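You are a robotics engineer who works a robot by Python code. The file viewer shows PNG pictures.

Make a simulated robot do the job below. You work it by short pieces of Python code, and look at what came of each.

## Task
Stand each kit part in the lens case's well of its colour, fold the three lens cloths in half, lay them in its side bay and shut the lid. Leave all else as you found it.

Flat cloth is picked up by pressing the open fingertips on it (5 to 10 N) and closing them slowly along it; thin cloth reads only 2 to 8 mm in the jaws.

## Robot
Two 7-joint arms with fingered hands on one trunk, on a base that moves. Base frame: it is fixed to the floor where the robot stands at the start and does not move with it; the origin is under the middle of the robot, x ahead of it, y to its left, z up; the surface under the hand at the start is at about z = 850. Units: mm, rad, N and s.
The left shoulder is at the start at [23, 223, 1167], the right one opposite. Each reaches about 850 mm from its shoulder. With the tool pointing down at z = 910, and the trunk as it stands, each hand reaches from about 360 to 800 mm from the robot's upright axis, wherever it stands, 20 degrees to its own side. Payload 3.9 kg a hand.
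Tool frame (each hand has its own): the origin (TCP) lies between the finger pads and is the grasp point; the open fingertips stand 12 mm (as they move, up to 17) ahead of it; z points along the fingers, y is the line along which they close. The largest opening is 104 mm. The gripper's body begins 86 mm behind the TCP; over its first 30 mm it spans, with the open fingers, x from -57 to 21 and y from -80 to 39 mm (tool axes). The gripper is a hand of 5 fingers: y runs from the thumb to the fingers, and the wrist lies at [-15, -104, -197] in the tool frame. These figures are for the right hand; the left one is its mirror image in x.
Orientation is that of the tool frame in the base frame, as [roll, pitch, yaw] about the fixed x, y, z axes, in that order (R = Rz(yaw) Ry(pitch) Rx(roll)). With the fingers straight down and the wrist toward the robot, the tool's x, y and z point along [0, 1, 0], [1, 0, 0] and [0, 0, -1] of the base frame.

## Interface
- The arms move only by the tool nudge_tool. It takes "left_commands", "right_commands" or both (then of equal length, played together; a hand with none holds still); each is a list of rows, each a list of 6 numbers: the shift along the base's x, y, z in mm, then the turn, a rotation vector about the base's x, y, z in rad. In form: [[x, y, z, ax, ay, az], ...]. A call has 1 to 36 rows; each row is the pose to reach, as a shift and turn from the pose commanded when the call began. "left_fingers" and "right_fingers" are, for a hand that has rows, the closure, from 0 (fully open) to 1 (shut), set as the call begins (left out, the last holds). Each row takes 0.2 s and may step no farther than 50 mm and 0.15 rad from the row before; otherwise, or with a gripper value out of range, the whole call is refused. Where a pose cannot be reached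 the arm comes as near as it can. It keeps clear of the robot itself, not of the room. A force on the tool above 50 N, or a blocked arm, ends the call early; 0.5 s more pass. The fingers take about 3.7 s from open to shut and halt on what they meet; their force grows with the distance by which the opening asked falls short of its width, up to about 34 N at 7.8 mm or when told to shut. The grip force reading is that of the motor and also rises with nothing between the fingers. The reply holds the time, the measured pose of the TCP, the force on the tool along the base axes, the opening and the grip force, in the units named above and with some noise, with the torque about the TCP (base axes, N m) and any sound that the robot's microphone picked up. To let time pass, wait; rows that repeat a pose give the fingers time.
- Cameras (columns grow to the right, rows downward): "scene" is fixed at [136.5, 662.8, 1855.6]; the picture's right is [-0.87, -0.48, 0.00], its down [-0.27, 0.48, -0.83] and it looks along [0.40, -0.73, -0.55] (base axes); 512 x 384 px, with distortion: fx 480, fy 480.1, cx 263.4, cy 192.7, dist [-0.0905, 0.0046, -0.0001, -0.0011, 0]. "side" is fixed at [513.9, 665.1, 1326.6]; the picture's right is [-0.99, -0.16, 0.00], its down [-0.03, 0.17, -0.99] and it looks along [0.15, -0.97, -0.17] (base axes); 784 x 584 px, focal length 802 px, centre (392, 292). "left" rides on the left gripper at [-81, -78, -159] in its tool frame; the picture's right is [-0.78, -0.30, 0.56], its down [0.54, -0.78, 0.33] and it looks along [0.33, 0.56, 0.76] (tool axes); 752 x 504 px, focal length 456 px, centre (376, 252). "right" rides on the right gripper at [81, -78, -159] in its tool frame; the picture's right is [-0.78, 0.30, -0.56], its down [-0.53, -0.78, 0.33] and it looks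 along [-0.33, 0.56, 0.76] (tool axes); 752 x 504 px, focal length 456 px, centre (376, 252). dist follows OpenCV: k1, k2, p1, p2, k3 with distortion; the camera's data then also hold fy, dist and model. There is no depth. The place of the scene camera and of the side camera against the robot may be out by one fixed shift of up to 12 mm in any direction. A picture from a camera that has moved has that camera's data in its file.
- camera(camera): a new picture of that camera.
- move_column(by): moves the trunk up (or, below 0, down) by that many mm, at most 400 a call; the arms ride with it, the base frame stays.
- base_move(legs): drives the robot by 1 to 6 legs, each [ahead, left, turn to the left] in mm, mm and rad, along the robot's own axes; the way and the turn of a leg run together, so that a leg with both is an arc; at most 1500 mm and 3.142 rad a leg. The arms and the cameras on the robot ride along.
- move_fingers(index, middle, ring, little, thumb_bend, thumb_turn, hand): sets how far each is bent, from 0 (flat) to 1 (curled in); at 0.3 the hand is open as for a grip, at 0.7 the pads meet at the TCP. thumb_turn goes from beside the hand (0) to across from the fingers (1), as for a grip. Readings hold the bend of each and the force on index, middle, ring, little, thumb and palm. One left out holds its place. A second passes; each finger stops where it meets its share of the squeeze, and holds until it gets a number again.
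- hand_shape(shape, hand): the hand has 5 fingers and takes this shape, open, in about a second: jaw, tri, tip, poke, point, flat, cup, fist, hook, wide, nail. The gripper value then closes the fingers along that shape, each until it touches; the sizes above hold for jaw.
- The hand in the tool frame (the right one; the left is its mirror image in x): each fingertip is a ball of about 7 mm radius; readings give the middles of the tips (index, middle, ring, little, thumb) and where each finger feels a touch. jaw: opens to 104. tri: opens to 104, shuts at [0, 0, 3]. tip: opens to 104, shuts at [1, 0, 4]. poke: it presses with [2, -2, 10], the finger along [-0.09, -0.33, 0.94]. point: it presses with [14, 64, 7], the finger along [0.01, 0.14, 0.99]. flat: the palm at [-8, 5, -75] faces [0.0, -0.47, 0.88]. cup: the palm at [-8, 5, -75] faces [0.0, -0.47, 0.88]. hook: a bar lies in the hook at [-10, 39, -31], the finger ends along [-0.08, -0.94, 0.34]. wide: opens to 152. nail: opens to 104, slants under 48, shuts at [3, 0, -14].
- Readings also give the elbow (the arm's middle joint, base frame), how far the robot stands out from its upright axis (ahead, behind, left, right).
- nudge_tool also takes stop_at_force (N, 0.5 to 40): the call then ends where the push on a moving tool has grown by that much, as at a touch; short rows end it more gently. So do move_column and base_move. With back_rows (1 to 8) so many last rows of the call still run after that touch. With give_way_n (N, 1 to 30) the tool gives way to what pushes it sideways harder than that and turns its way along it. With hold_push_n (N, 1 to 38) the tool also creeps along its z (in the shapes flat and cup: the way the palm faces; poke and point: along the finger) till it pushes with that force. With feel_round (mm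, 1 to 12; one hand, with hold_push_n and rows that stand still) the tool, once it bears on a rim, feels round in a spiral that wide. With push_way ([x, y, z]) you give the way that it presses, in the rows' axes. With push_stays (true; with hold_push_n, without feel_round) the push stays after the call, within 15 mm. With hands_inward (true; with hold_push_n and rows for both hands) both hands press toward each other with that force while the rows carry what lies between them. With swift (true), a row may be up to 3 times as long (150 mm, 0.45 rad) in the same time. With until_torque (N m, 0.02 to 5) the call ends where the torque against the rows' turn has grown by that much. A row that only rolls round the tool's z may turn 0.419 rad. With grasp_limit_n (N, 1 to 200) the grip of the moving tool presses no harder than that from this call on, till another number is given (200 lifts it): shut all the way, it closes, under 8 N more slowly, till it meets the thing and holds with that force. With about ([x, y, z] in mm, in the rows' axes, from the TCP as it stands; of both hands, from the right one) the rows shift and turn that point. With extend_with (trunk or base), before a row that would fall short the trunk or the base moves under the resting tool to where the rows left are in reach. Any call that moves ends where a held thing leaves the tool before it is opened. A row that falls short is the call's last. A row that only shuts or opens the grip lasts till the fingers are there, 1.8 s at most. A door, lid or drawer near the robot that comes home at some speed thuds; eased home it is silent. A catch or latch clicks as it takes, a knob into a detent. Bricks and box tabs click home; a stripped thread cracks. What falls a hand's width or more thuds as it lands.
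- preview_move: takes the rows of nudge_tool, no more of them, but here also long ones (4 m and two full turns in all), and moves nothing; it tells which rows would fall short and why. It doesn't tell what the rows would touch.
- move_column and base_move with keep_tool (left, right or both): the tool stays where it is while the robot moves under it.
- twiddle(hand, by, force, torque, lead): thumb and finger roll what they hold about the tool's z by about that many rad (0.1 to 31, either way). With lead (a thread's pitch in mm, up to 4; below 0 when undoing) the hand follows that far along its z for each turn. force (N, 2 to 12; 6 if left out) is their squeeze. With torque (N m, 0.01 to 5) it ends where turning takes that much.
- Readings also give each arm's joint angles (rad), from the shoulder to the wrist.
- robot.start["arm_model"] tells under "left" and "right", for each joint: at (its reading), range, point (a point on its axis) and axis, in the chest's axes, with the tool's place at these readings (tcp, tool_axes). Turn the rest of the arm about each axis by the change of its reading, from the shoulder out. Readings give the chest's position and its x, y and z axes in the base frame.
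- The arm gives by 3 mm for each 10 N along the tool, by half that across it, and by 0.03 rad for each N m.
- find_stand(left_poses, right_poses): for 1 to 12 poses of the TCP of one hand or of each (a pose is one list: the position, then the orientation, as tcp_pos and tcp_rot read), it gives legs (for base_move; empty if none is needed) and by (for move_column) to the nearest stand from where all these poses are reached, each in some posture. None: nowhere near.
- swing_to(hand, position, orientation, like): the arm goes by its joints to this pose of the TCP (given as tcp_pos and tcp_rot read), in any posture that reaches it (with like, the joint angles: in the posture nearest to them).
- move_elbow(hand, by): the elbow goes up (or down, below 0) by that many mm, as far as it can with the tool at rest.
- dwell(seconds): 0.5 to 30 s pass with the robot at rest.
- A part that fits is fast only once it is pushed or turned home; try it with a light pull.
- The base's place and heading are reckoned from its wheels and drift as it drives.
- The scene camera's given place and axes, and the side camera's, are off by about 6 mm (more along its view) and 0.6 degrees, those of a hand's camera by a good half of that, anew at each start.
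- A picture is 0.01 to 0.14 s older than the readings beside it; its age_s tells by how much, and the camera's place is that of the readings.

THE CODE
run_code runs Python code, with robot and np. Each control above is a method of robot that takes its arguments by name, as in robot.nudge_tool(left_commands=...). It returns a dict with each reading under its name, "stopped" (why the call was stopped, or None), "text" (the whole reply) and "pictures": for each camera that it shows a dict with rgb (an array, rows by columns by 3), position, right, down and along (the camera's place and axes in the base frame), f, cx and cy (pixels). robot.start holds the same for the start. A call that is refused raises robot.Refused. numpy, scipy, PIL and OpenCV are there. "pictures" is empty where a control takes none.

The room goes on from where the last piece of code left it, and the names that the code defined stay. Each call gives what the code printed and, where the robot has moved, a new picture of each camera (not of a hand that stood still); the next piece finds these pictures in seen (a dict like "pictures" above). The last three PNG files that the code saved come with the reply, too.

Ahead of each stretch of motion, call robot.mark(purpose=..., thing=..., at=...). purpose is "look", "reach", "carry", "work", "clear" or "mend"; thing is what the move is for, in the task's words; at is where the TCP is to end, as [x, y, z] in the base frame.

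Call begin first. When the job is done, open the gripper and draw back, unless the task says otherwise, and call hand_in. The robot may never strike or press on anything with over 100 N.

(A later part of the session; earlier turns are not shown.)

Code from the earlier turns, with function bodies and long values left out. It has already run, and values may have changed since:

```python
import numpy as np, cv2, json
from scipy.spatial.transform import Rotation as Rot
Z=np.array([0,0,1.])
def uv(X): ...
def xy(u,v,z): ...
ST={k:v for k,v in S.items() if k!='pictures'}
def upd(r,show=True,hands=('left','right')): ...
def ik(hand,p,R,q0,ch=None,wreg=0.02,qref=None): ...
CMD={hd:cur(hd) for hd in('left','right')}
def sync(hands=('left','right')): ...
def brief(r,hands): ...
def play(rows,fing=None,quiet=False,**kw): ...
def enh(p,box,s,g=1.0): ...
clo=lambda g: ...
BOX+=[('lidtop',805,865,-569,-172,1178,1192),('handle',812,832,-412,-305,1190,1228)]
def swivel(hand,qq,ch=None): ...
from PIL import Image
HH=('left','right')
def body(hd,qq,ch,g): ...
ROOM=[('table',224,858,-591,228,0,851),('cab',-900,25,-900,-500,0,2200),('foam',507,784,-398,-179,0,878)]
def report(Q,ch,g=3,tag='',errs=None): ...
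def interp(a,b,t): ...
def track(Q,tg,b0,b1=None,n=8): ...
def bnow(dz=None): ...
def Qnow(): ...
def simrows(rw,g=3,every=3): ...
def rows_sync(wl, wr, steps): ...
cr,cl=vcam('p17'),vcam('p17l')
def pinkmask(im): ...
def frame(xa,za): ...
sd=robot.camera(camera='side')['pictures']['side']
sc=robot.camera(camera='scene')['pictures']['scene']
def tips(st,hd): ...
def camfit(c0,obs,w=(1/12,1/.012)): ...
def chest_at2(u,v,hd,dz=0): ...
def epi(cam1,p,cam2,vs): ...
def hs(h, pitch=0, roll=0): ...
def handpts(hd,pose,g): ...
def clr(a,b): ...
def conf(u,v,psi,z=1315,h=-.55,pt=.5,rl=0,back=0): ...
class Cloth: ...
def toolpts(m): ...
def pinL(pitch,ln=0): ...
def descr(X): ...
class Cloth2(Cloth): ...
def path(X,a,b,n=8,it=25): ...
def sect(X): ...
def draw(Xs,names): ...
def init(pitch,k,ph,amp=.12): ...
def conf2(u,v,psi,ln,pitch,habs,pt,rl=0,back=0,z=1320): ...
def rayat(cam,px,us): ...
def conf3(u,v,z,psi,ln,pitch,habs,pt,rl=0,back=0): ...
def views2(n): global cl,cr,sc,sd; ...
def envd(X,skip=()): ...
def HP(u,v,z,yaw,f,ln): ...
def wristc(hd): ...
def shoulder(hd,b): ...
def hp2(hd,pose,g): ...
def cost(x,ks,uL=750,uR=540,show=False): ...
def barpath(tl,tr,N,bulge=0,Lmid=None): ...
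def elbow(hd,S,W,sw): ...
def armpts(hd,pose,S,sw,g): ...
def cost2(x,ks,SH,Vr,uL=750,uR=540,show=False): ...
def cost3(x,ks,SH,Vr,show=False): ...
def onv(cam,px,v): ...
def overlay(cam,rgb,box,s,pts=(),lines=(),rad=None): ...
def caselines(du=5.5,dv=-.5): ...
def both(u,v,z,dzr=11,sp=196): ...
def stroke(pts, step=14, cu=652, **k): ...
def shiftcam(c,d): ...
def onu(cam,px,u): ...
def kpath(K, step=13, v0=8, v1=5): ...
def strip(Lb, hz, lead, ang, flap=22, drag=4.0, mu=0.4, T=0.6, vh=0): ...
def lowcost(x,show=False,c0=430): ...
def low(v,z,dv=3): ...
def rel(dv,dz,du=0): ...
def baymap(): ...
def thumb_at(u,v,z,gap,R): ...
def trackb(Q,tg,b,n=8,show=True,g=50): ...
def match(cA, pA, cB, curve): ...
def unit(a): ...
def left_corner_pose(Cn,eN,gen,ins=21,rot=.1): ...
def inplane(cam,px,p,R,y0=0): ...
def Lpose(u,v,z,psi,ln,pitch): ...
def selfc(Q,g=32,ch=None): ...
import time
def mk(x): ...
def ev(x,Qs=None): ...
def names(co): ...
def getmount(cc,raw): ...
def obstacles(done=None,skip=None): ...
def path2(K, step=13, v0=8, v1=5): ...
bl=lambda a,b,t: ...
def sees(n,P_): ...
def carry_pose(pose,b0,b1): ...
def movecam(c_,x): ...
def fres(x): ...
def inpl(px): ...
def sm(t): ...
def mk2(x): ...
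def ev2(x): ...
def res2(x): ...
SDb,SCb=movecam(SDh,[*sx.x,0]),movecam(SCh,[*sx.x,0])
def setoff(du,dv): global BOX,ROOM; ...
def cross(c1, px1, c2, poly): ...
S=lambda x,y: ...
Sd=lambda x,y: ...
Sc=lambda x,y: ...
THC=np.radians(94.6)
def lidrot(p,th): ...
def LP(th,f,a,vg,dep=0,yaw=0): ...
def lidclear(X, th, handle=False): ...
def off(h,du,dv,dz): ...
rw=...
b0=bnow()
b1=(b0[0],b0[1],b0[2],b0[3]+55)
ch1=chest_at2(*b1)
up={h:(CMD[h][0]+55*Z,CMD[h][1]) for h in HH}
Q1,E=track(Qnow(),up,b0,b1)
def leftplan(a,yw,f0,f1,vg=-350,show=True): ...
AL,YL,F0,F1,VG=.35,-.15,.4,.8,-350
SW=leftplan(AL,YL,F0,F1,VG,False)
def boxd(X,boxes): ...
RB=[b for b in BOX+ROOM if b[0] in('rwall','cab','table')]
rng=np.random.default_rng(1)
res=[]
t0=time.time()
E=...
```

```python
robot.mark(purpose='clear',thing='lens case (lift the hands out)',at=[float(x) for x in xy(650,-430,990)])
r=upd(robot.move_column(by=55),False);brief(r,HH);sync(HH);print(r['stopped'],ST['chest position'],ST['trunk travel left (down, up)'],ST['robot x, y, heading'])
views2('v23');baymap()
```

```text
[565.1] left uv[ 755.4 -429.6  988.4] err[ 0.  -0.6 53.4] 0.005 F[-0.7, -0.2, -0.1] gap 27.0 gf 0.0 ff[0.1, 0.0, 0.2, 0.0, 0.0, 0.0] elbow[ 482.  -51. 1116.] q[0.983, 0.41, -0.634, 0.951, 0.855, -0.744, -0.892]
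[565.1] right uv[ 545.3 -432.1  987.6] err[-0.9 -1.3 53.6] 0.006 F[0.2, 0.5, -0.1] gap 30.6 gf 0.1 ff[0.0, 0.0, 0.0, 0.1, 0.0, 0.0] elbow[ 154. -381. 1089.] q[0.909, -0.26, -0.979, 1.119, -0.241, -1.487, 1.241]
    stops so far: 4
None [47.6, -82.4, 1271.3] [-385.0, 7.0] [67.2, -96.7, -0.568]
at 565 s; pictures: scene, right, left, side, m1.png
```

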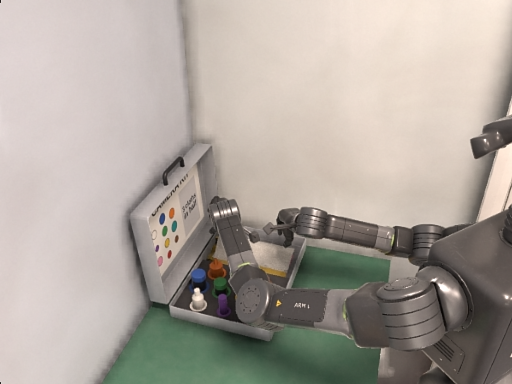

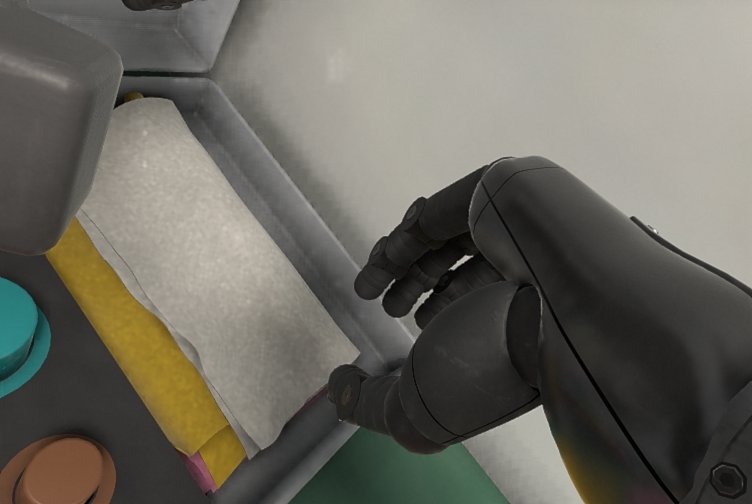

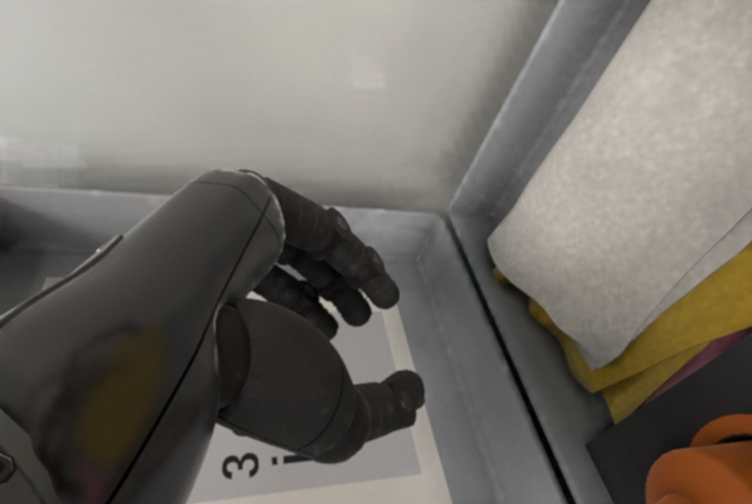

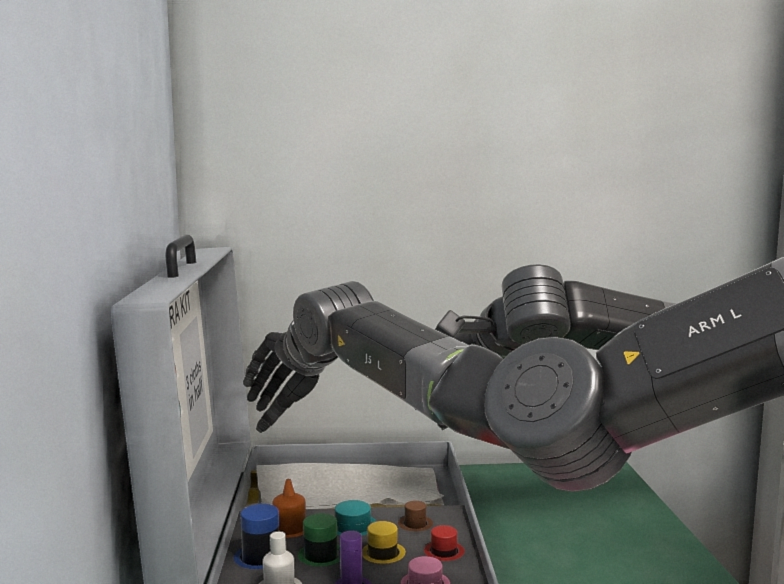

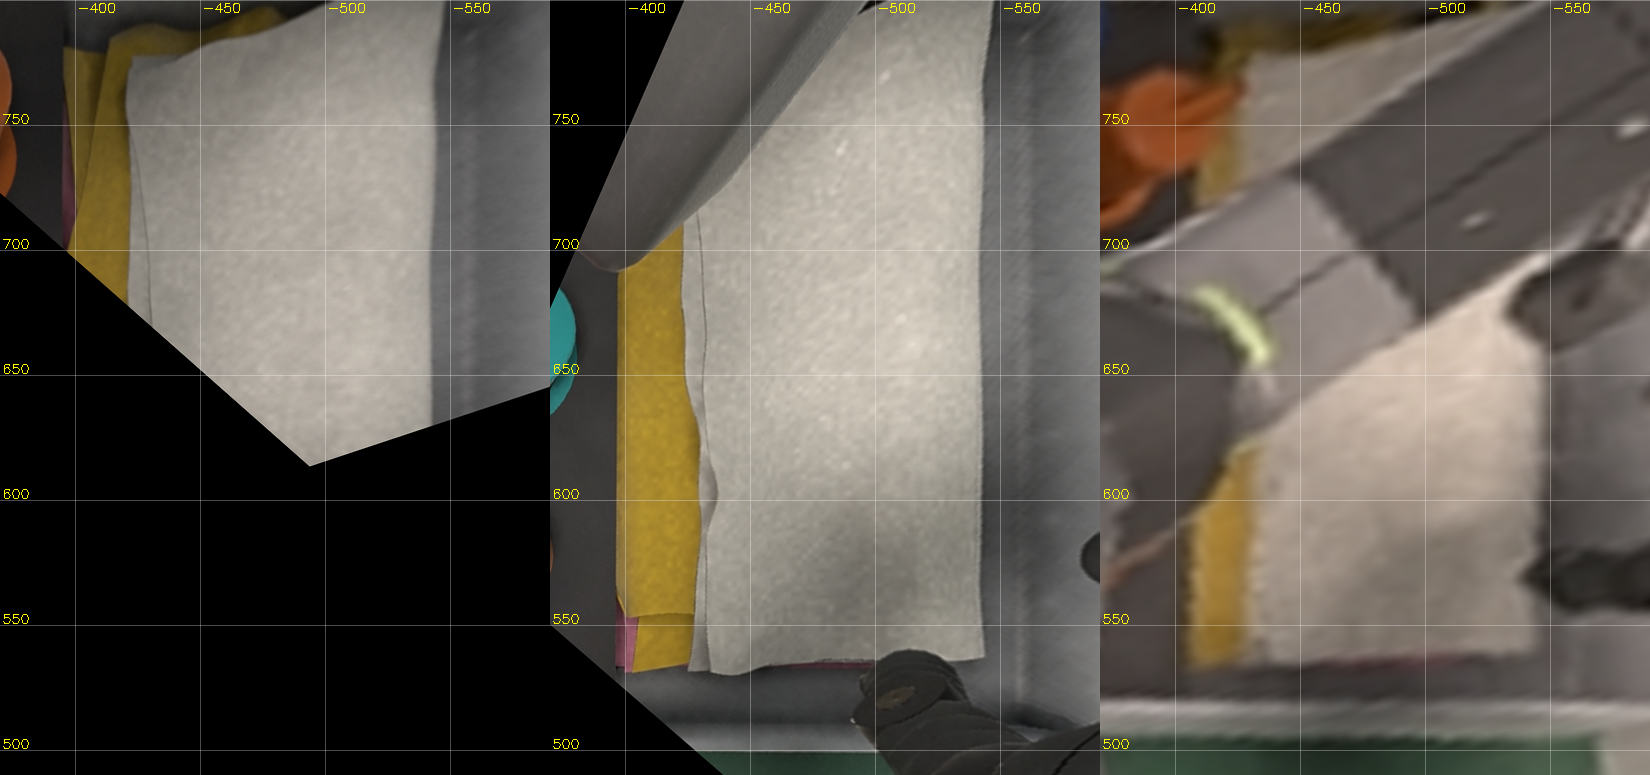

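```python
print('crest',[uv(onv(SDb,(350,463),v)).round() for v in(-500,-515,-525)])
Q1=Qnow();ch1=None;up={h:CMD[h] for h in HH};print([swivel(h,Q1[h]) for h in HH])
for a,yw,f0,f1 in ((.35,-.15,.4,.8),(.25,-.25,.35,.75),(.2,-.2,.3,.7)): SW=leftplan(a,yw,f0,f1)
SW=leftplan(.25,-.25,.35,.75,VG,False)
res=[];t0=time.time()
while time.time()-t0<45:
    x=(rng.uniform(250,480),rng.uniform(-540,-450),rng.uniform(1000,1330),rng.uniform(.3,1.7),rng.uniform(-.3,1.3),rng.uniform(-.4,.4))
    tg=HP(*x);Xh=handpts('right',tg,30)
    if boxd(Xh,RB)<35 or clr(Xh,SW)[0]<40 or min(lidclear(Xh,t,True)[0] for t in np.linspace(0,THC,12))<50: continue
    q=Q1['right'];E=0;m=1e9
    for t in np.arange(1,6)/5:
        q,e1,e2=ik('right',*interp(up['right'],tg,t),q,ch1);E=max(E,e1+100*e2);X,nh=body('right',q,ch1,30);m=min(m,boxd(X,RB))
    ang=Rot.from_matrix(tg[1]@up['right'][1].T).magnitude()
    res.append((min(m,clr(X,SW)[0]),m,clr(X,SW)[0],E,np.linalg.norm(tg[0]-up['right'][0]),ang,x,q,uv(X[nh+4,:3])))
print(len(res))
for o in sorted([o for o in res if o[3]<3],key=lambda o:-o[0])[:14]: print(np.round(o[:5]),round(o[5],2),np.round(o[6],2).tolist(),o[7].round(2),o[8].round())
```

```text
crest [array([ 652., -500.,  894.]), array([ 652., -515.,  888.]), array([ 652., -525.,  883.])]
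[np.float64(0.7567784073482022), np.float64(0.62048301857755)]
a 0.35 yaw -0.15 f 0.4 0.8 approach err 0
    [ 1.2   0.36 -0.24  1.07  0.09 -1.2   0.62] sw0.35 [ 503.  -80. 1178.] lid 17#16 zmin 1103 vmin -390 0
    [ 0.93  0.33 -0.3   1.7  -0.07 -1.51  0.77] sw0.44 [ 472.  -62. 1099.] lid 20#8 zmin 1024 vmin -390 0
    [ 0.67  0.29 -0.5   2.06 -0.35 -1.62  0.92] sw0.51 [ 422.  -40. 1032.] lid 14#8 zmin 957 vmin -390 0
    [ 0.39  0.28 -0.77  2.1  -0.74 -1.54  1.16] sw0.51 [363.   8. 981.] lid 10#8 zmin 906 vmin -390 0
    [ 0.22  0.29 -0.96  1.81 -1.07 -1.41  1.56] sw0.49 [326.  45. 963.] lid 8#8 zmin 888 vmin -390 0
a 0.25 yaw -0.25 f 0.35 0.75 approach err 0
    [ 1.29  0.37 -0.33  0.96  0.16 -1.24  0.52] sw0.42 [ 509.  -83. 1204.] lid 18#16 zmin 1129 vmin -399 0
    [ 1.01  0.38 -0.38  1.64  0.03 -1.58  0.71] sw0.52 [ 488.  -60. 1124.] lid 21#4 zmin 1049 vmin -399 0
    [ 0.77  0.34 -0.56  2.02 -0.23 -1.73  0.87] sw0.61 [ 447.  -43. 1058.] lid 16#8 zmin 983 vmin -399 0
    [ 0.51  0.32 -0.85  2.1  -0.6  -1.69  1.09] sw0.63 [ 395.   -6. 1002.] lid 11#8 zmin 927 vmin -399 0
    [ 0.34  0.32 -1.06  1.84 -0.91 -1.53  1.44] sw0.61 [356.  29. 976.] lid 7#8 zmin 901 vmin -399 0
a 0.2 yaw -0.2 f 0.3 0.7 approach err 0
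    [ 1.34  0.34 -0.35  0.88  0.11 -1.28  0.56] sw0.42 [ 507.  -94. 1219.] lid 18#16 zmin 1144 vmin -412 0
    [ 1.05  0.35 -0.4   1.59 -0.01 -1.64  0.74] sw0.52 [ 488.  -72. 1133.] lid 21#4 zmin 1058 vmin -412 0
    [ 0.81  0.31 -0.58  1.98 -0.24 -1.81  0.9 ] sw0.61 [ 449.  -57. 1066.] lid 16#8 zmin 991 vmin -412 0
    [ 0.56  0.3  -0.87  2.06 -0.58 -1.78  1.12] sw0.64 [ 400.  -22. 1009.] lid 12#8 zmin 934 vmin -412 0
    [ 0.38  0.3  -1.08  1.81 -0.86 -1.63  1.45] sw0.63 [360.  13. 979.] lid 9#8 zmin 904 vmin -412 0
276
[ 46.  46.  74.   0. 361.] 0.59 [447.84, -494.41, 1329.52, 0.9, -0.28, 0.23] [ 1.78 -0.14 -0.91  0.94  0.61 -2.01  0.5 ] [ 173. -450. 1352.]
[ 43.  43.  44.   0. 315.] 0.53 [473.44, -470.55, 1291.93, 0.44, 0.14, -0.3] [ 1.57 -0.1  -0.64  1.11  0.61 -2.01  1.2 ] [ 170. -471. 1287.]
[ 42.  45.  42.   0. 246.] 0.48 [469.24, -476.55, 1217.17, 0.51, 0.41, -0.2] [ 1.1  -0.13 -0.47  1.61  0.15 -1.89  1.09] [ 154. -446. 1141.]
[ 39.  39.  73.   0. 358.] 0.46 [456.32, -507.12, 1326.4, 0.3, 0.59, 0.33] [ 1.24 -0.08 -0.62  1.72 -0.15 -1.85  1.08] [ 157. -467. 1181.]
[ 36.  36.  48.   0. 241.] 1.0 [477.18, -472.16, 1214.97, 1.46, -0.1, -0.05] [ 1.38 -0.07 -0.55  1.15  0.74 -1.79  0.12] [ 162. -476. 1225.]
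[ 31.  31.  41.   0. 283.] 0.63 [440.63, -461.8, 1249.22, 0.97, -0.04, -0.2] [ 1.37 -0.05 -0.53  1.36  0.63 -2.01  0.66] [ 158. -481. 1224.]
[ 29.  29.  63.   0. 344.] 0.31 [455.08, -492.17, 1314.01, 0.6, 0.48, 0.27] [ 1.26 -0.04 -0.62  1.73  0.03 -1.84  0.87] [ 151. -478. 1187.]
[ 23.  23.  46.   0. 280.] 0.58 [470.07, -500.29, 1248.99, 0.37, 0.73, 0.19] [ 1.   -0.02 -0.63  1.83 -0.13 -1.64  1.22] [ 121. -462. 1108.]
[ 21.  21.  69.   0. 343.] 0.59 [423.4, -493.46, 1302.64, 0.49, 0.74, 0.05] [ 1.08 -0.01 -0.48  1.96  0.05 -1.81  1.1 ] [ 127. -474. 1132.]
[ 21.  21.  64.   0. 368.] 0.55 [400.68, -463.15, 1324.08, 0.93, 0.43, -0.21] [ 1.25 -0.02 -0.32  1.82  0.48 -2.    0.81] [ 143. -486. 1186.]
[ 20.  20.  55.   0. 326.] 0.86 [454.92, -464.79, 1299.49, 1.39, 0.15, -0.07] [ 1.39 -0.01 -0.46  1.42  0.74 -1.81  0.3 ] [ 149. -493. 1230.]
[ 19.  19.  43.   0. 261.] 0.84 [464.91, -455.68, 1234.99, 1.35, 0.12, -0.09] [ 1.26 -0.   -0.53  1.48  0.7  -1.75  0.36] [ 142. -489. 1188.]
[ 16.  16.  42.   0. 328.] 1.05 [435.27, -460.17, 1295.08, 1.56, 0.06, 0.24] [ 1.43  0.01 -0.6   1.5   0.73 -1.88  0.09] [ 147. -498. 1243.]
[ 14.  14.  63.   0. 327.] 0.32 [419.99, -492.6, 1283.49, 0.48, 0.45, 0.06] [ 1.23  0.02 -0.58  1.8   0.18 -2.01  1.09] [ 136. -492. 1179.]
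at 565 s; pictures: none, as the robot has not moved
```

```python
AL,YL,F0,F1,VG=.25,-.25,.35,.72,-352
SW=leftplan(AL,YL,F0,F1,VG,False)
BOX=[b for b in BOX if b[0]!='handle']+[('handle',832,846,-427,-314,1185,1223)]
pre=LP(0,F0,AL,VG,-55,YL);print(uv(pre[0]))
Rm=lambda t:interp(CMD['left'],pre,t)[1]
wl=[(xy(742,-385,1030),Rm(.08)),(xy(738,-335,1130),Rm(.42)),(xy(762,-325,1240),Rm(.82)),(xy(790,-330,1272),Rm(.96)),pre]
park=HP(478,-492,1245,.5,.35,0);Rr=lambda t:interp(CMD['right'],park,t)[1]
wr=[(xy(520,-445,1040),Rr(.15)),(xy(495,-472,1140),Rr(.55)),(xy(482,-488,1220),Rr(.9)),(xy(479,-491,1240),Rr(.98)),park]
rw=rows_sync(wl,wr,[4,5,5,2,3]);simrows(rw,45,2)
print(clr(handpts('right',park,30),SW)[0],min(lidclear(handpts('right',park,30),t,True)[0] for t in np.linspace(0,THC,20)))
```

```text
[ 823.889 -338.816 1267.214]
left max step 24.0 0.116
right max step 23.0 0.025
row1 self 15 (38,36)
      l [ 0.97  0.42 -0.63  0.99  0.84 -0.76 -0.86] sw0.76 el [ 487.  -45. 1113.] hand 59lidback#12 arm 135lidtop#0 err 0
      r [ 0.91 -0.25 -0.97  1.15 -0.23 -1.5   1.23] sw0.62 el [ 155. -384. 1088.] hand 78near#16 arm 91cab#5 err 0
row3 self 34 (36,36)
      l [ 0.91  0.51 -0.59  1.19  0.78 -0.84 -0.7 ] sw0.77 el [ 491.  -14. 1105.] hand 67lidback#12 arm 140lidtop#0 err 0
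      r [ 0.92 -0.2  -0.94  1.28 -0.2  -1.58  1.18] sw0.61 el [ 148. -399. 1087.] hand 96rwall#13 arm 78cab#4 err 0
row5 self 46 (36,36)
      l [ 0.88  0.57 -0.54  1.34  0.73 -0.93 -0.54] sw0.77 el [ 494.    8. 1103.] hand 68lidtop#15 arm 146lidtop#0 err 0
      r [ 0.94 -0.16 -0.89  1.39 -0.16 -1.65  1.14] sw0.60 el [ 144. -412. 1092.] hand 85rwall#14 arm 68cab#4 err 0
row7 self 57 (36,36)
      l [ 0.86  0.6  -0.45  1.47  0.63 -1.04 -0.3 ] sw0.72 el [ 495.   19. 1104.] hand 45lidtop#14 arm 156lidtop#0 err 0
      r [ 0.98 -0.14 -0.81  1.47 -0.1  -1.72  1.09] sw0.59 el [ 145. -425. 1104.] hand 71rwall#14 arm 60cab#5 err 0
row9 self 62 (36,36)
      l [ 0.89  0.59 -0.39  1.55  0.53 -1.18 -0.07] sw0.66 el [ 498.   14. 1110.] hand 26lidtop#12 arm 169lidtop#0 err 0
      r [ 1.03 -0.13 -0.74  1.52 -0.05 -1.77  1.06] sw0.56 el [ 149. -435. 1119.] hand 59rwall#14 arm 54cab#5 err 0
row11 self 65 (36,36)
      l [ 0.97  0.55 -0.34  1.55  0.44 -1.31  0.12] sw0.59 el [ 504.   -5. 1126.] hand 21lidtop#12 arm 182lidtop#0 err 0
      r [ 1.09 -0.12 -0.67  1.54 -0.01 -1.81  1.03] sw0.54 el [ 154. -442. 1135.] hand 49rwall#14 arm 52cab#5 err 0
row13 self 76 (36,36)
      l [ 1.09  0.49 -0.32  1.48  0.34 -1.43  0.29] sw0.52 el [ 510.  -32. 1151.] hand 32handle#8 arm 197lidleft#0 err 0
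      r [ 1.14 -0.13 -0.62  1.54  0.03 -1.85  1.01] sw0.52 el [ 159. -447. 1151.] hand 41rwall#14 arm 51cab#5 err 0
row15 self 104 (36,36)
      l [ 1.23  0.43 -0.31  1.34  0.24 -1.49  0.44] sw0.45 el [ 513.  -60. 1187.] hand 43handle#8 arm 204lidleft#1 err 0
      r [ 1.19 -0.13 -0.57  1.53  0.06 -1.87  1.  ] sw0.50 el [ 163. -451. 1166.] hand 36rwall#14 arm 51cab#5 err 0
row17 self 141 (36,36)
      l [ 1.32  0.39 -0.31  1.14  0.19 -1.43  0.49] sw0.42 el [ 514.  -76. 1213.] hand 23wall#13 arm 195wall#0 err 0
      r [ 1.21 -0.13 -0.55  1.52  0.07 -1.89  1.  ] sw0.49 el [ 165. -452. 1172.] hand 34rwall#14 arm 51cab#5 err 0
row19 self 163 (36,36)
      l [ 1.36  0.38 -0.32  1.02  0.18 -1.36  0.49] sw0.40 el [ 513.  -83. 1225.] hand 4wall#13 arm 180wall#0 err 0
      r [ 1.21 -0.13 -0.55  1.52  0.07 -1.89  1.  ] sw0.49 el [ 165. -453. 1174.] hand 33rwall#14 arm 51cab#5 err 0
every row is in reach
left fingertips at the last pose, as now bent (base frame): [[895.0, -179.0, 1273.0], [897.0, -163.0, 1270.0], [897.0, -146.0, 1272.0], [897.0, -129.0, 1282.0], [855.0, -170.0, 1258.0]]
right fingertips at the last pose, as now bent (base frame): [[584.0, -402.0, 1248.0], [572.0, -413.0, 1242.0], [559.0, -423.0, 1241.0], [545.0, -435.0, 1249.0], [552.0, -371.0, 1239.0]]
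46.54218720556551 138.20614732723254
at 565 s; pictures: scene, side
```

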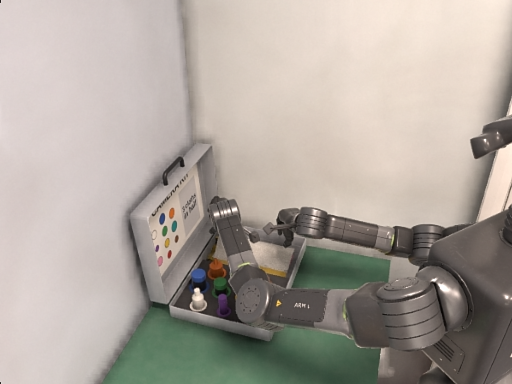

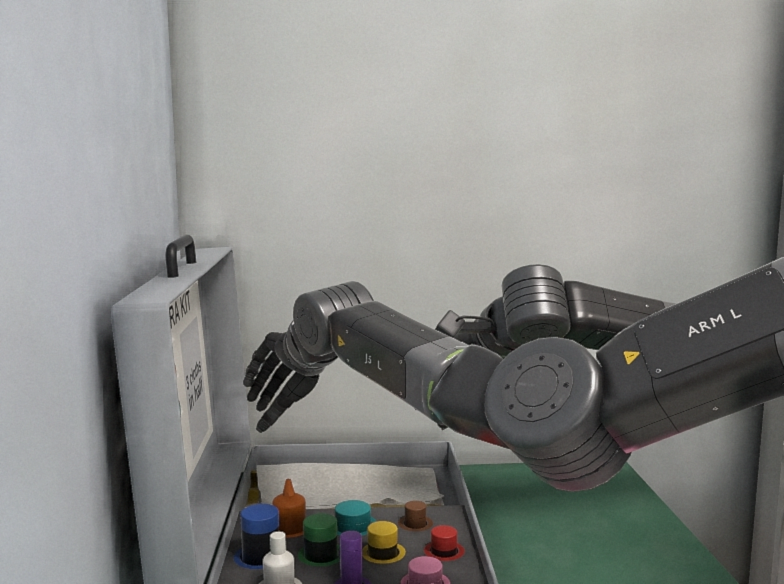

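```python
AL,YL,F0,F1,VG=.25,-.1,.55,.7,-355
SW=leftplan(AL,YL,F0,F1,VG,True)
for g in (27,12):
    X=handpts('left',LP(0,F0,AL,VG,0,YL),g);print(g,'umax',(uv(X[:,:3])[:,0]+X[:,3]).max().round(1),'lid',lidclear(X,0))
pre=LP(0,F0,AL,VG,-50,YL);print(uv(pre[0]))
Rm=lambda t:interp(CMD['left'],pre,t)[1]
wl=[(xy(740,-385,1030),Rm(.08)),(xy(730,-338,1130),Rm(.42)),(xy(752,-330,1232),Rm(.82)),(xy(782,-336,1262),Rm(.96)),pre]
rw=rows_sync(wl,wr,[4,5,5,2,3]);simrows(rw,27,2)
print(clr(handpts('right',park,30),SW)[0])
```

```text
a 0.25 yaw -0.1 f 0.55 0.7 approach err 0
    [ 1.13  0.25 -0.17  1.13 -0.22 -1.15  0.63] sw0.26 [ 482. -104. 1154.] lid 15#16 zmin 1079 vmin -417 0
    [ 0.89  0.18 -0.25  1.68 -0.35 -1.48  0.68] sw0.30 [ 441.  -99. 1083.] lid 20#16 zmin 1008 vmin -417 0
    [ 0.64  0.1  -0.44  1.99 -0.59 -1.61  0.78] sw0.33 [ 381.  -81. 1018.] lid 17#8 zmin 943 vmin -417 0
    [ 0.35  0.1  -0.68  2.03 -0.87 -1.56  1.04] sw0.31 [319. -29. 969.] lid 13#8 zmin 894 vmin -417 0
    [ 0.18  0.14 -0.82  1.78 -1.08 -1.42  1.43] sw0.29 [286.  17. 952.] lid 10#8 zmin 877 vmin -417 0
27 umax 871.3 lid (np.float64(10.905263671535067), np.int64(16))
12 umax 865.6 lid (np.float64(15.303494061665333), np.int64(16))
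[ 814.731 -342.692 1257.947]
left max step 24.0 0.123
right max step 23.0 0.025
row1 self 15 (38,36)
      l [ 0.97  0.43 -0.63  0.99  0.84 -0.76 -0.86] sw0.76 el [ 487.  -45. 1112.] hand 57lidback#12 arm 135lidtop#0 err 0
      r [ 0.91 -0.25 -0.97  1.15 -0.23 -1.5   1.23] sw0.62 el [ 155. -384. 1088.] hand 82near#16 arm 91cab#5 err 0
row3 self 35 (36,36)
      l [ 0.9   0.51 -0.59  1.2   0.77 -0.83 -0.69] sw0.77 el [ 490.  -12. 1102.] hand 67lidback#12 arm 143lidtop#0 err 0
      r [ 0.92 -0.2  -0.94  1.28 -0.2  -1.58  1.18] sw0.61 el [ 148. -399. 1087.] hand 101rwall#14 arm 78cab#4 err 0
row5 self 48 (36,36)
      l [ 0.85  0.57 -0.52  1.37  0.69 -0.9  -0.52] sw0.76 el [ 490.   12. 1097.] hand 73lidtop#15 arm 153lidtop#0 err 0
      r [ 0.94 -0.16 -0.89  1.39 -0.16 -1.65  1.14] sw0.60 el [ 144. -412. 1092.] hand 90rwall#14 arm 68cab#4 err 0
row7 self 59 (36,36)
      l [ 0.8   0.58 -0.42  1.54  0.55 -1.   -0.26] sw0.70 el [ 486.   24. 1089.] hand 55lidtop#13 arm 163table#4 err 0
      r [ 0.98 -0.14 -0.81  1.47 -0.1  -1.72  1.09] sw0.59 el [ 145. -425. 1104.] hand 76rwall#14 arm 60cab#5 err 0
row9 self 63 (36,36)
      l [ 0.8   0.55 -0.33  1.64  0.39 -1.12 -0.02] sw0.62 el [ 483.   16. 1086.] hand 41lidtop#12 arm 160table#4 err 0
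      r [ 1.03 -0.13 -0.74  1.52 -0.05 -1.77  1.06] sw0.56 el [ 149. -435. 1119.] hand 64rwall#14 arm 54cab#5 err 0
row11 self 62 (36,36)
      l [ 0.85  0.49 -0.28  1.67  0.24 -1.24  0.18] sw0.53 el [ 483.   -8. 1091.] hand 36lidtop#12 arm 165table#4 err 0
      r [ 1.09 -0.12 -0.67  1.54 -0.01 -1.81  1.03] sw0.54 el [ 154. -442. 1135.] hand 54rwall#14 arm 52cab#5 err 0
row13 self 64 (36,36)
      l [ 0.94  0.41 -0.25  1.64  0.08 -1.35  0.36] sw0.45 el [ 485.  -39. 1107.] hand 42lidtop#8 arm 174near#4 err 0
      r [ 1.14 -0.13 -0.62  1.54  0.03 -1.85  1.01] sw0.52 el [ 159. -447. 1151.] hand 47rwall#14 arm 51cab#5 err 0
row15 self 80 (36,36)
      l [ 1.05  0.34 -0.24  1.52 -0.07 -1.41  0.52] sw0.38 el [ 488.  -73. 1134.] hand 47handle#8 arm 182near#4 err 0
      r [ 1.19 -0.13 -0.57  1.53  0.06 -1.87  1.  ] sw0.50 el [ 163. -451. 1166.] hand 41rwall#14 arm 51cab#5 err 0
row17 self 115 (36,36)
      l [ 1.13  0.31 -0.23  1.36 -0.14 -1.36  0.61] sw0.35 el [ 490.  -89. 1155.] hand 38handle#4 arm 197near#4 err 0
      r [ 1.21 -0.13 -0.55  1.52  0.07 -1.89  1.  ] sw0.49 el [ 165. -452. 1172.] hand 39rwall#14 arm 51cab#5 err 0
row19 self 130 (35,36)
      l [ 1.17  0.3  -0.23  1.26 -0.15 -1.3   0.63] sw0.33 el [ 492.  -94. 1164.] hand 29wall#9 arm 194lidtop#0 err 0
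      r [ 1.21 -0.13 -0.55  1.52  0.07 -1.89  1.  ] sw0.49 el [ 165. -453. 1174.] hand 39rwall#14 arm 51cab#5 err 0
every row is in reach
left fingertips at the last pose, as now bent (base frame): [[886.0, -182.0, 1268.0], [886.0, -165.0, 1265.0], [884.0, -149.0, 1266.0], [880.0, -132.0, 1276.0], [849.0, -179.0, 1245.0]]
right fingertips at the last pose, as now bent (base frame): [[584.0, -402.0, 1248.0], [572.0, -413.0, 1242.0], [559.0, -423.0, 1241.0], [545.0, -435.0, 1249.0], [552.0, -371.0, 1239.0]]
31.245289301683428
at 565 s; pictures: scene, side
```

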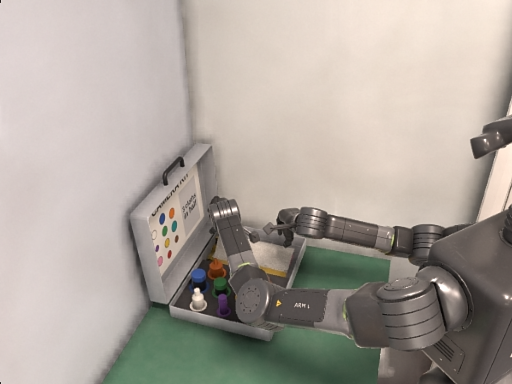

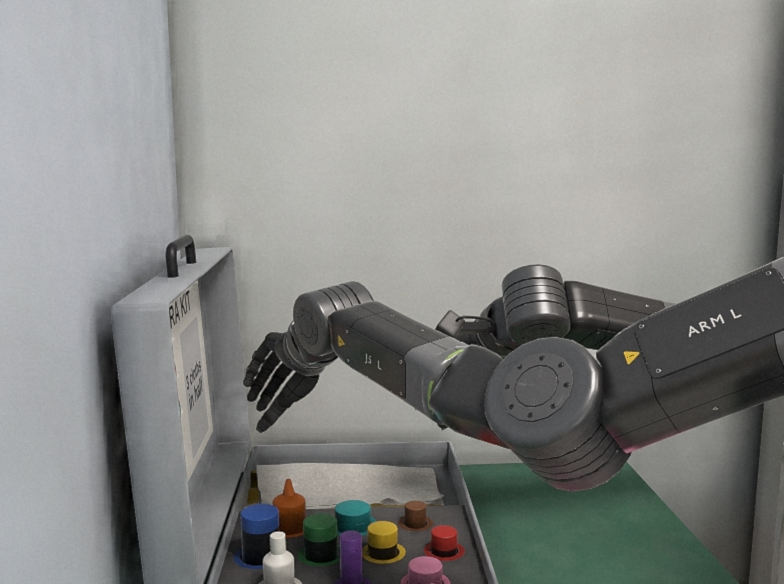

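```python
AL,YL,F0,F1,VG=.3,-.08,.55,.7,-353
SW=leftplan(AL,YL,F0,F1,VG,False);print(clr(handpts('right',park,30),SW)[0])
pre=LP(0,F0,AL,VG,-50,YL)
wl=[(xy(740,-385,1030),Rm(.08)),(xy(730,-338,1130),Rm(.42)),(xy(752,-329,1232),Rm(.82)),(xy(782,-334,1261),Rm(.96)),pre]
rw=rows_sync(wl,wr,[4,5,5,2,3])
pv=robot.preview_move(left_commands=rw['left'].tolist(),right_commands=rw['right'].tolist())['text'];print(pv[:200])
assert 'every row is in reach' in pv
robot.mark(purpose='reach',thing='lid of the lens case (handle)',at=[float(x) for x in pre[0]])
r=play(rw,{'left':clo(28)})
views2('v24');print(ST['chest position'])
```

```text
40.26103737921207
left max step 24.0 0.125
right max step 23.0 0.025
every row is in reach
left fingertips at the last pose, as now bent (base frame): [[885.0, -177.0, 1268.0], [886.0, -161.0, 1264.0], [884.0, -144.0, 1264.0], [879.0, -127.0, 1273.0], [849.0, -175.0, 1
[568.5] left uv[ 746.2 -328.5 1217.3] err[-69.4  -3.8 -40. ] 0.379 F[-0.7, 0.1, 0.0] gap 27.0 gf 0.1 ff[0.0, 0.0, 0.0, 0.0, 0.0, 0.0] elbow[ 483.  -35. 1109.] q[0.935, 0.429, -0.244, 1.646, 0.108, -1.34, 0.386]
[568.5] right uv[ 484.7 -485.3 1208.2] err[  5.3   7.9 -36.8] 0.049 F[0.0, 0.5, -0.1] gap 30.6 gf 0.0 ff[0.1, 0.0, 0.0, 0.0, 0.2, 0.1] elbow[ 122. -519. 1232.] q[1.422, 0.117, -1.042, 1.527, 0.513, -1.745, 1.41]
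    left joints allow a turn about the tool's z of: [2.269, -2.269] | right joints allow a turn about the tool's z of: [1.571, -2.618] | the right upper arm leant on something, up to 17 N | stops so far: 5 | stopped in row 15 (right hand): the arm was blocked; the commanded pose is now the measured one
[47.1, -82.2, 1270.6]
at 568 s; pictures: scene, right, left, side
```

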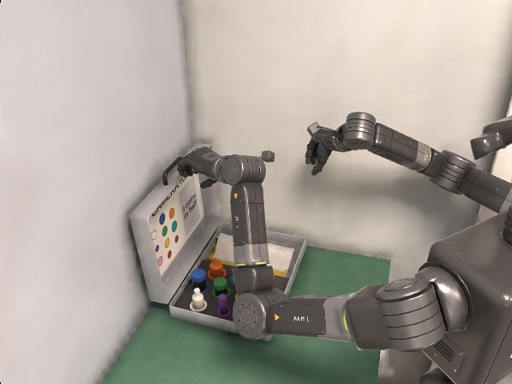

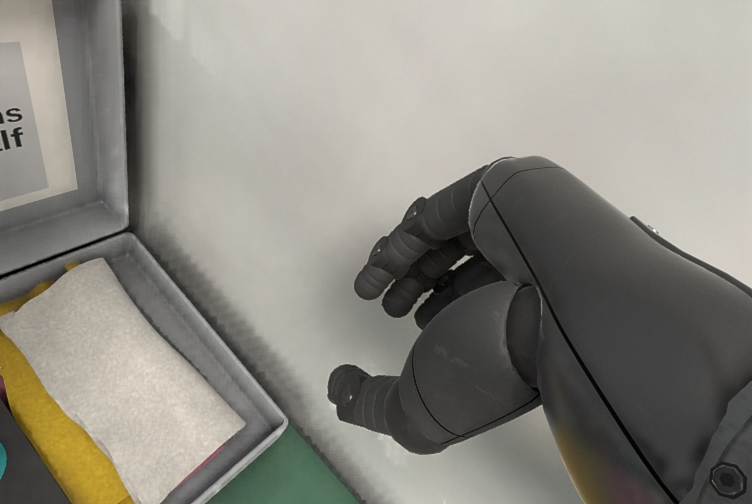

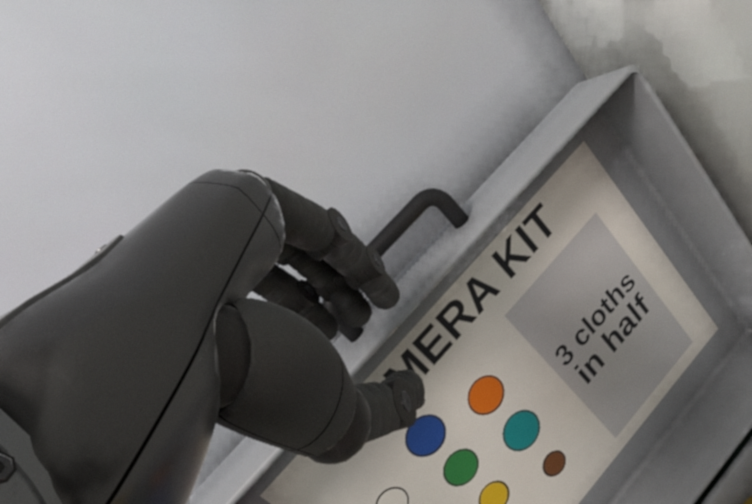

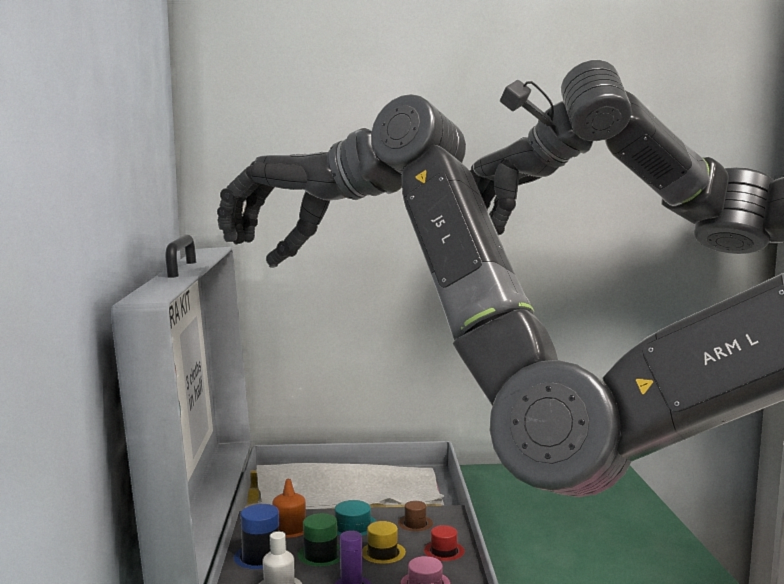

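```python
print(r['text'][-900:])
Q=Qnow();report(Q,None,30,'now')
X,nh=body('right',Q['right'],None,30);print(np.c_[uv(X[nh:,:3]),X[nh:,3]].round())
print('to left sweep',clr(X,SW), [ (b[0],round(boxd(X,[b]))) for b in RB])
# swivel circle
q=Q['right'].copy()
for k in range(8):
    qr=q.copy();qr[2]+=.12;q,e1,e2=ik('right',*CMD['right'],qr,None);X,nh=body('right',q,None,30)
    print(q.round(2),'sw %.2f'%swivel('right',q),uv(X[nh+4,:3]).round(),[(b[0],round(boxd(X,[b]))) for b in RB[:]],round(clr(X,SW)[0]),round(e1+100*e2))
```

```text
force: 0.0
right_shape: jaw
right_bend: [0.59, 0.58, 0.59, 0.59, 0.57, 1.0]
right_finger forces: [0.1, 0.0, 0.0, 0.0, 0.2, 0.1]
right_fingertips: [[6.0, 21.8, 3.8], [-10.8, 22.0, 4.1], [-27.2, 22.4, 0.2], [-43.4, 24.3, -12.7], [-1.1, -23.5, 2.6]]
right_joint angles: [1.422, 0.117, -1.042, 1.527, 0.513, -1.745, 1.41]
right_elbow: [221.0, -485.0, 1232.0]
left joints allow a turn about the tool's z of: [2.269, -2.269]
right joints allow a turn about the tool's z of: [1.571, -2.618]
the right upper arm leant on something, up to 17 N
trunk travel left (down, up): [-385.0, 6.0]
robot x, y, heading: [67.2, -96.6, -0.568]
stands out: [690.0, 300.0, 430.0, 310.0]
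chest position: [47.1, -82.2, 1270.6]
chest axes: [[0.8434, -0.5373, -0.0026], [0.5373, 0.8434, -0.0017], [0.0031, 0.0, 1.0]]
stops so far: 5
stopped in row 15 (right hand): the arm was blocked; the commanded pose is now the measured one
now self 62 (36,36)
      l [ 0.94  0.43 -0.24  1.65  0.11 -1.34  0.39] sw0.45 el [ 487.  -35. 1107.] hand 43lidtop#8 arm 177near#4 
      r [ 1.42  0.12 -1.04  1.53  0.51 -1.74  1.41] sw1.08 el [ 125. -517. 1233.] hand 48rwall#14 arm -6cab#5 
[[ 315. -418. 1345.   51.]
 [ 268. -443. 1317.   54.]
 [ 220. -468. 1289.   56.]
 [ 173. -493. 1261.   59.]
 [ 125. -517. 1233.   75.]
 [  70. -457. 1242.   62.]
 [  15. -397. 1252.   62.]
 [ -40. -337. 1262.   62.]
 [ -95. -277. 1272.   62.]]
to left sweep (np.float64(18.37708343443913), np.int64(36), np.int64(271)) [('rwall', 2), ('table', 320), ('cab', -6)]
[ 1.4   0.11 -1.01  1.53  0.48 -1.76  1.38] sw 1.04 [ 127. -515. 1225.] [('rwall', 5), ('table', 312), ('cab', -3)] 18 0
[ 1.37  0.09 -0.97  1.53  0.44 -1.77  1.35] sw 1.00 [ 129. -511. 1217.] [('rwall', 9), ('table', 305), ('cab', 0)] 18 0
[ 1.35  0.08 -0.94  1.53  0.41 -1.78  1.33] sw 0.96 [ 132. -506. 1211.] [('rwall', 13), ('table', 297), ('cab', 4)] 18 0
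[ 1.33  0.06 -0.91  1.53  0.38 -1.79  1.3 ] sw 0.92 [ 134. -502. 1204.] [('rwall', 18), ('table', 291), ('cab', 8)] 18 0
[ 1.31  0.04 -0.88  1.53  0.34 -1.8   1.27] sw 0.88 [ 137. -497. 1198.] [('rwall', 22), ('table', 284), ('cab', 11)] 18 0
[ 1.29  0.03 -0.85  1.53  0.31 -1.81  1.24] sw 0.84 [ 139. -493. 1192.] [('rwall', 27), ('table', 278), ('cab', 15)] 18 0
[ 1.27  0.01 -0.82  1.53  0.27 -1.82  1.22] sw 0.80 [ 142. -488. 1186.] [('rwall', 32), ('table', 271), ('cab', 19)] 18 0
[ 1.25 -0.01 -0.79  1.53  0.24 -1.83  1.19] sw 0.76 [ 144. -483. 1181.] [('rwall', 37), ('table', 266), ('cab', 23)] 18 0
at 568 s; pictures: none, as the robot has not moved
```

```python
robot.mark(purpose='mend',thing='right arm (off the cabinet corner)',at=[float(x) for x in CMD['right'][0]])
r=upd(robot.move_elbow(hand='right',by=-70),False);brief(r,HH);print(r['stopped']);sync(['right'])
report(Qnow(),None,30,'now')
views2('v25')
Image.fromarray(enh(cl,(320,40,680,380),3,.9)).save('a.png')
Image.fromarray(np.vstack([enh(sd,(220,430,500,584),4,.9),enh(sc,(165,200,305,345),8,.9)])).save('b.png')
```

```text
[569.7] left uv[ 746.2 -328.7 1217.2] err[ 0.  -0.3 -0.1] 0.001 F[-0.8, 0.2, 0.2] gap 27.0 gf 0.0 ff[0.1, 0.0, 0.0, 0.0, 0.1, 0.0] elbow[ 483.  -35. 1109.] q[0.934, 0.431, -0.244, 1.646, 0.108, -1.339, 0.384]
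[569.7] right uv[ 484.3 -485.1 1208.2] err[-0.4  0.2  0. ] 0.002 F[0.0, 0.3, -0.3] gap 30.6 gf 0.0 ff[0.0, 0.1, 0.0, 0.1, 0.0, 0.0] elbow[ 152. -462. 1163.] q[1.183, -0.087, -0.684, 1.529, 0.106, -1.85, 1.082]
    stops so far: 5
None
now self 63 (36,36)
      l [ 0.93  0.43 -0.24  1.65  0.11 -1.34  0.38] sw0.45 el [ 487.  -34. 1108.] hand 43lidtop#8 arm 177near#4 
      r [ 1.18 -0.09 -0.68  1.53  0.11 -1.85  1.08] sw0.61 el [ 155. -460. 1163.] hand 48rwall#14 arm 41cab#5
at 570 s; pictures: scene, side, a.png, b.png
```

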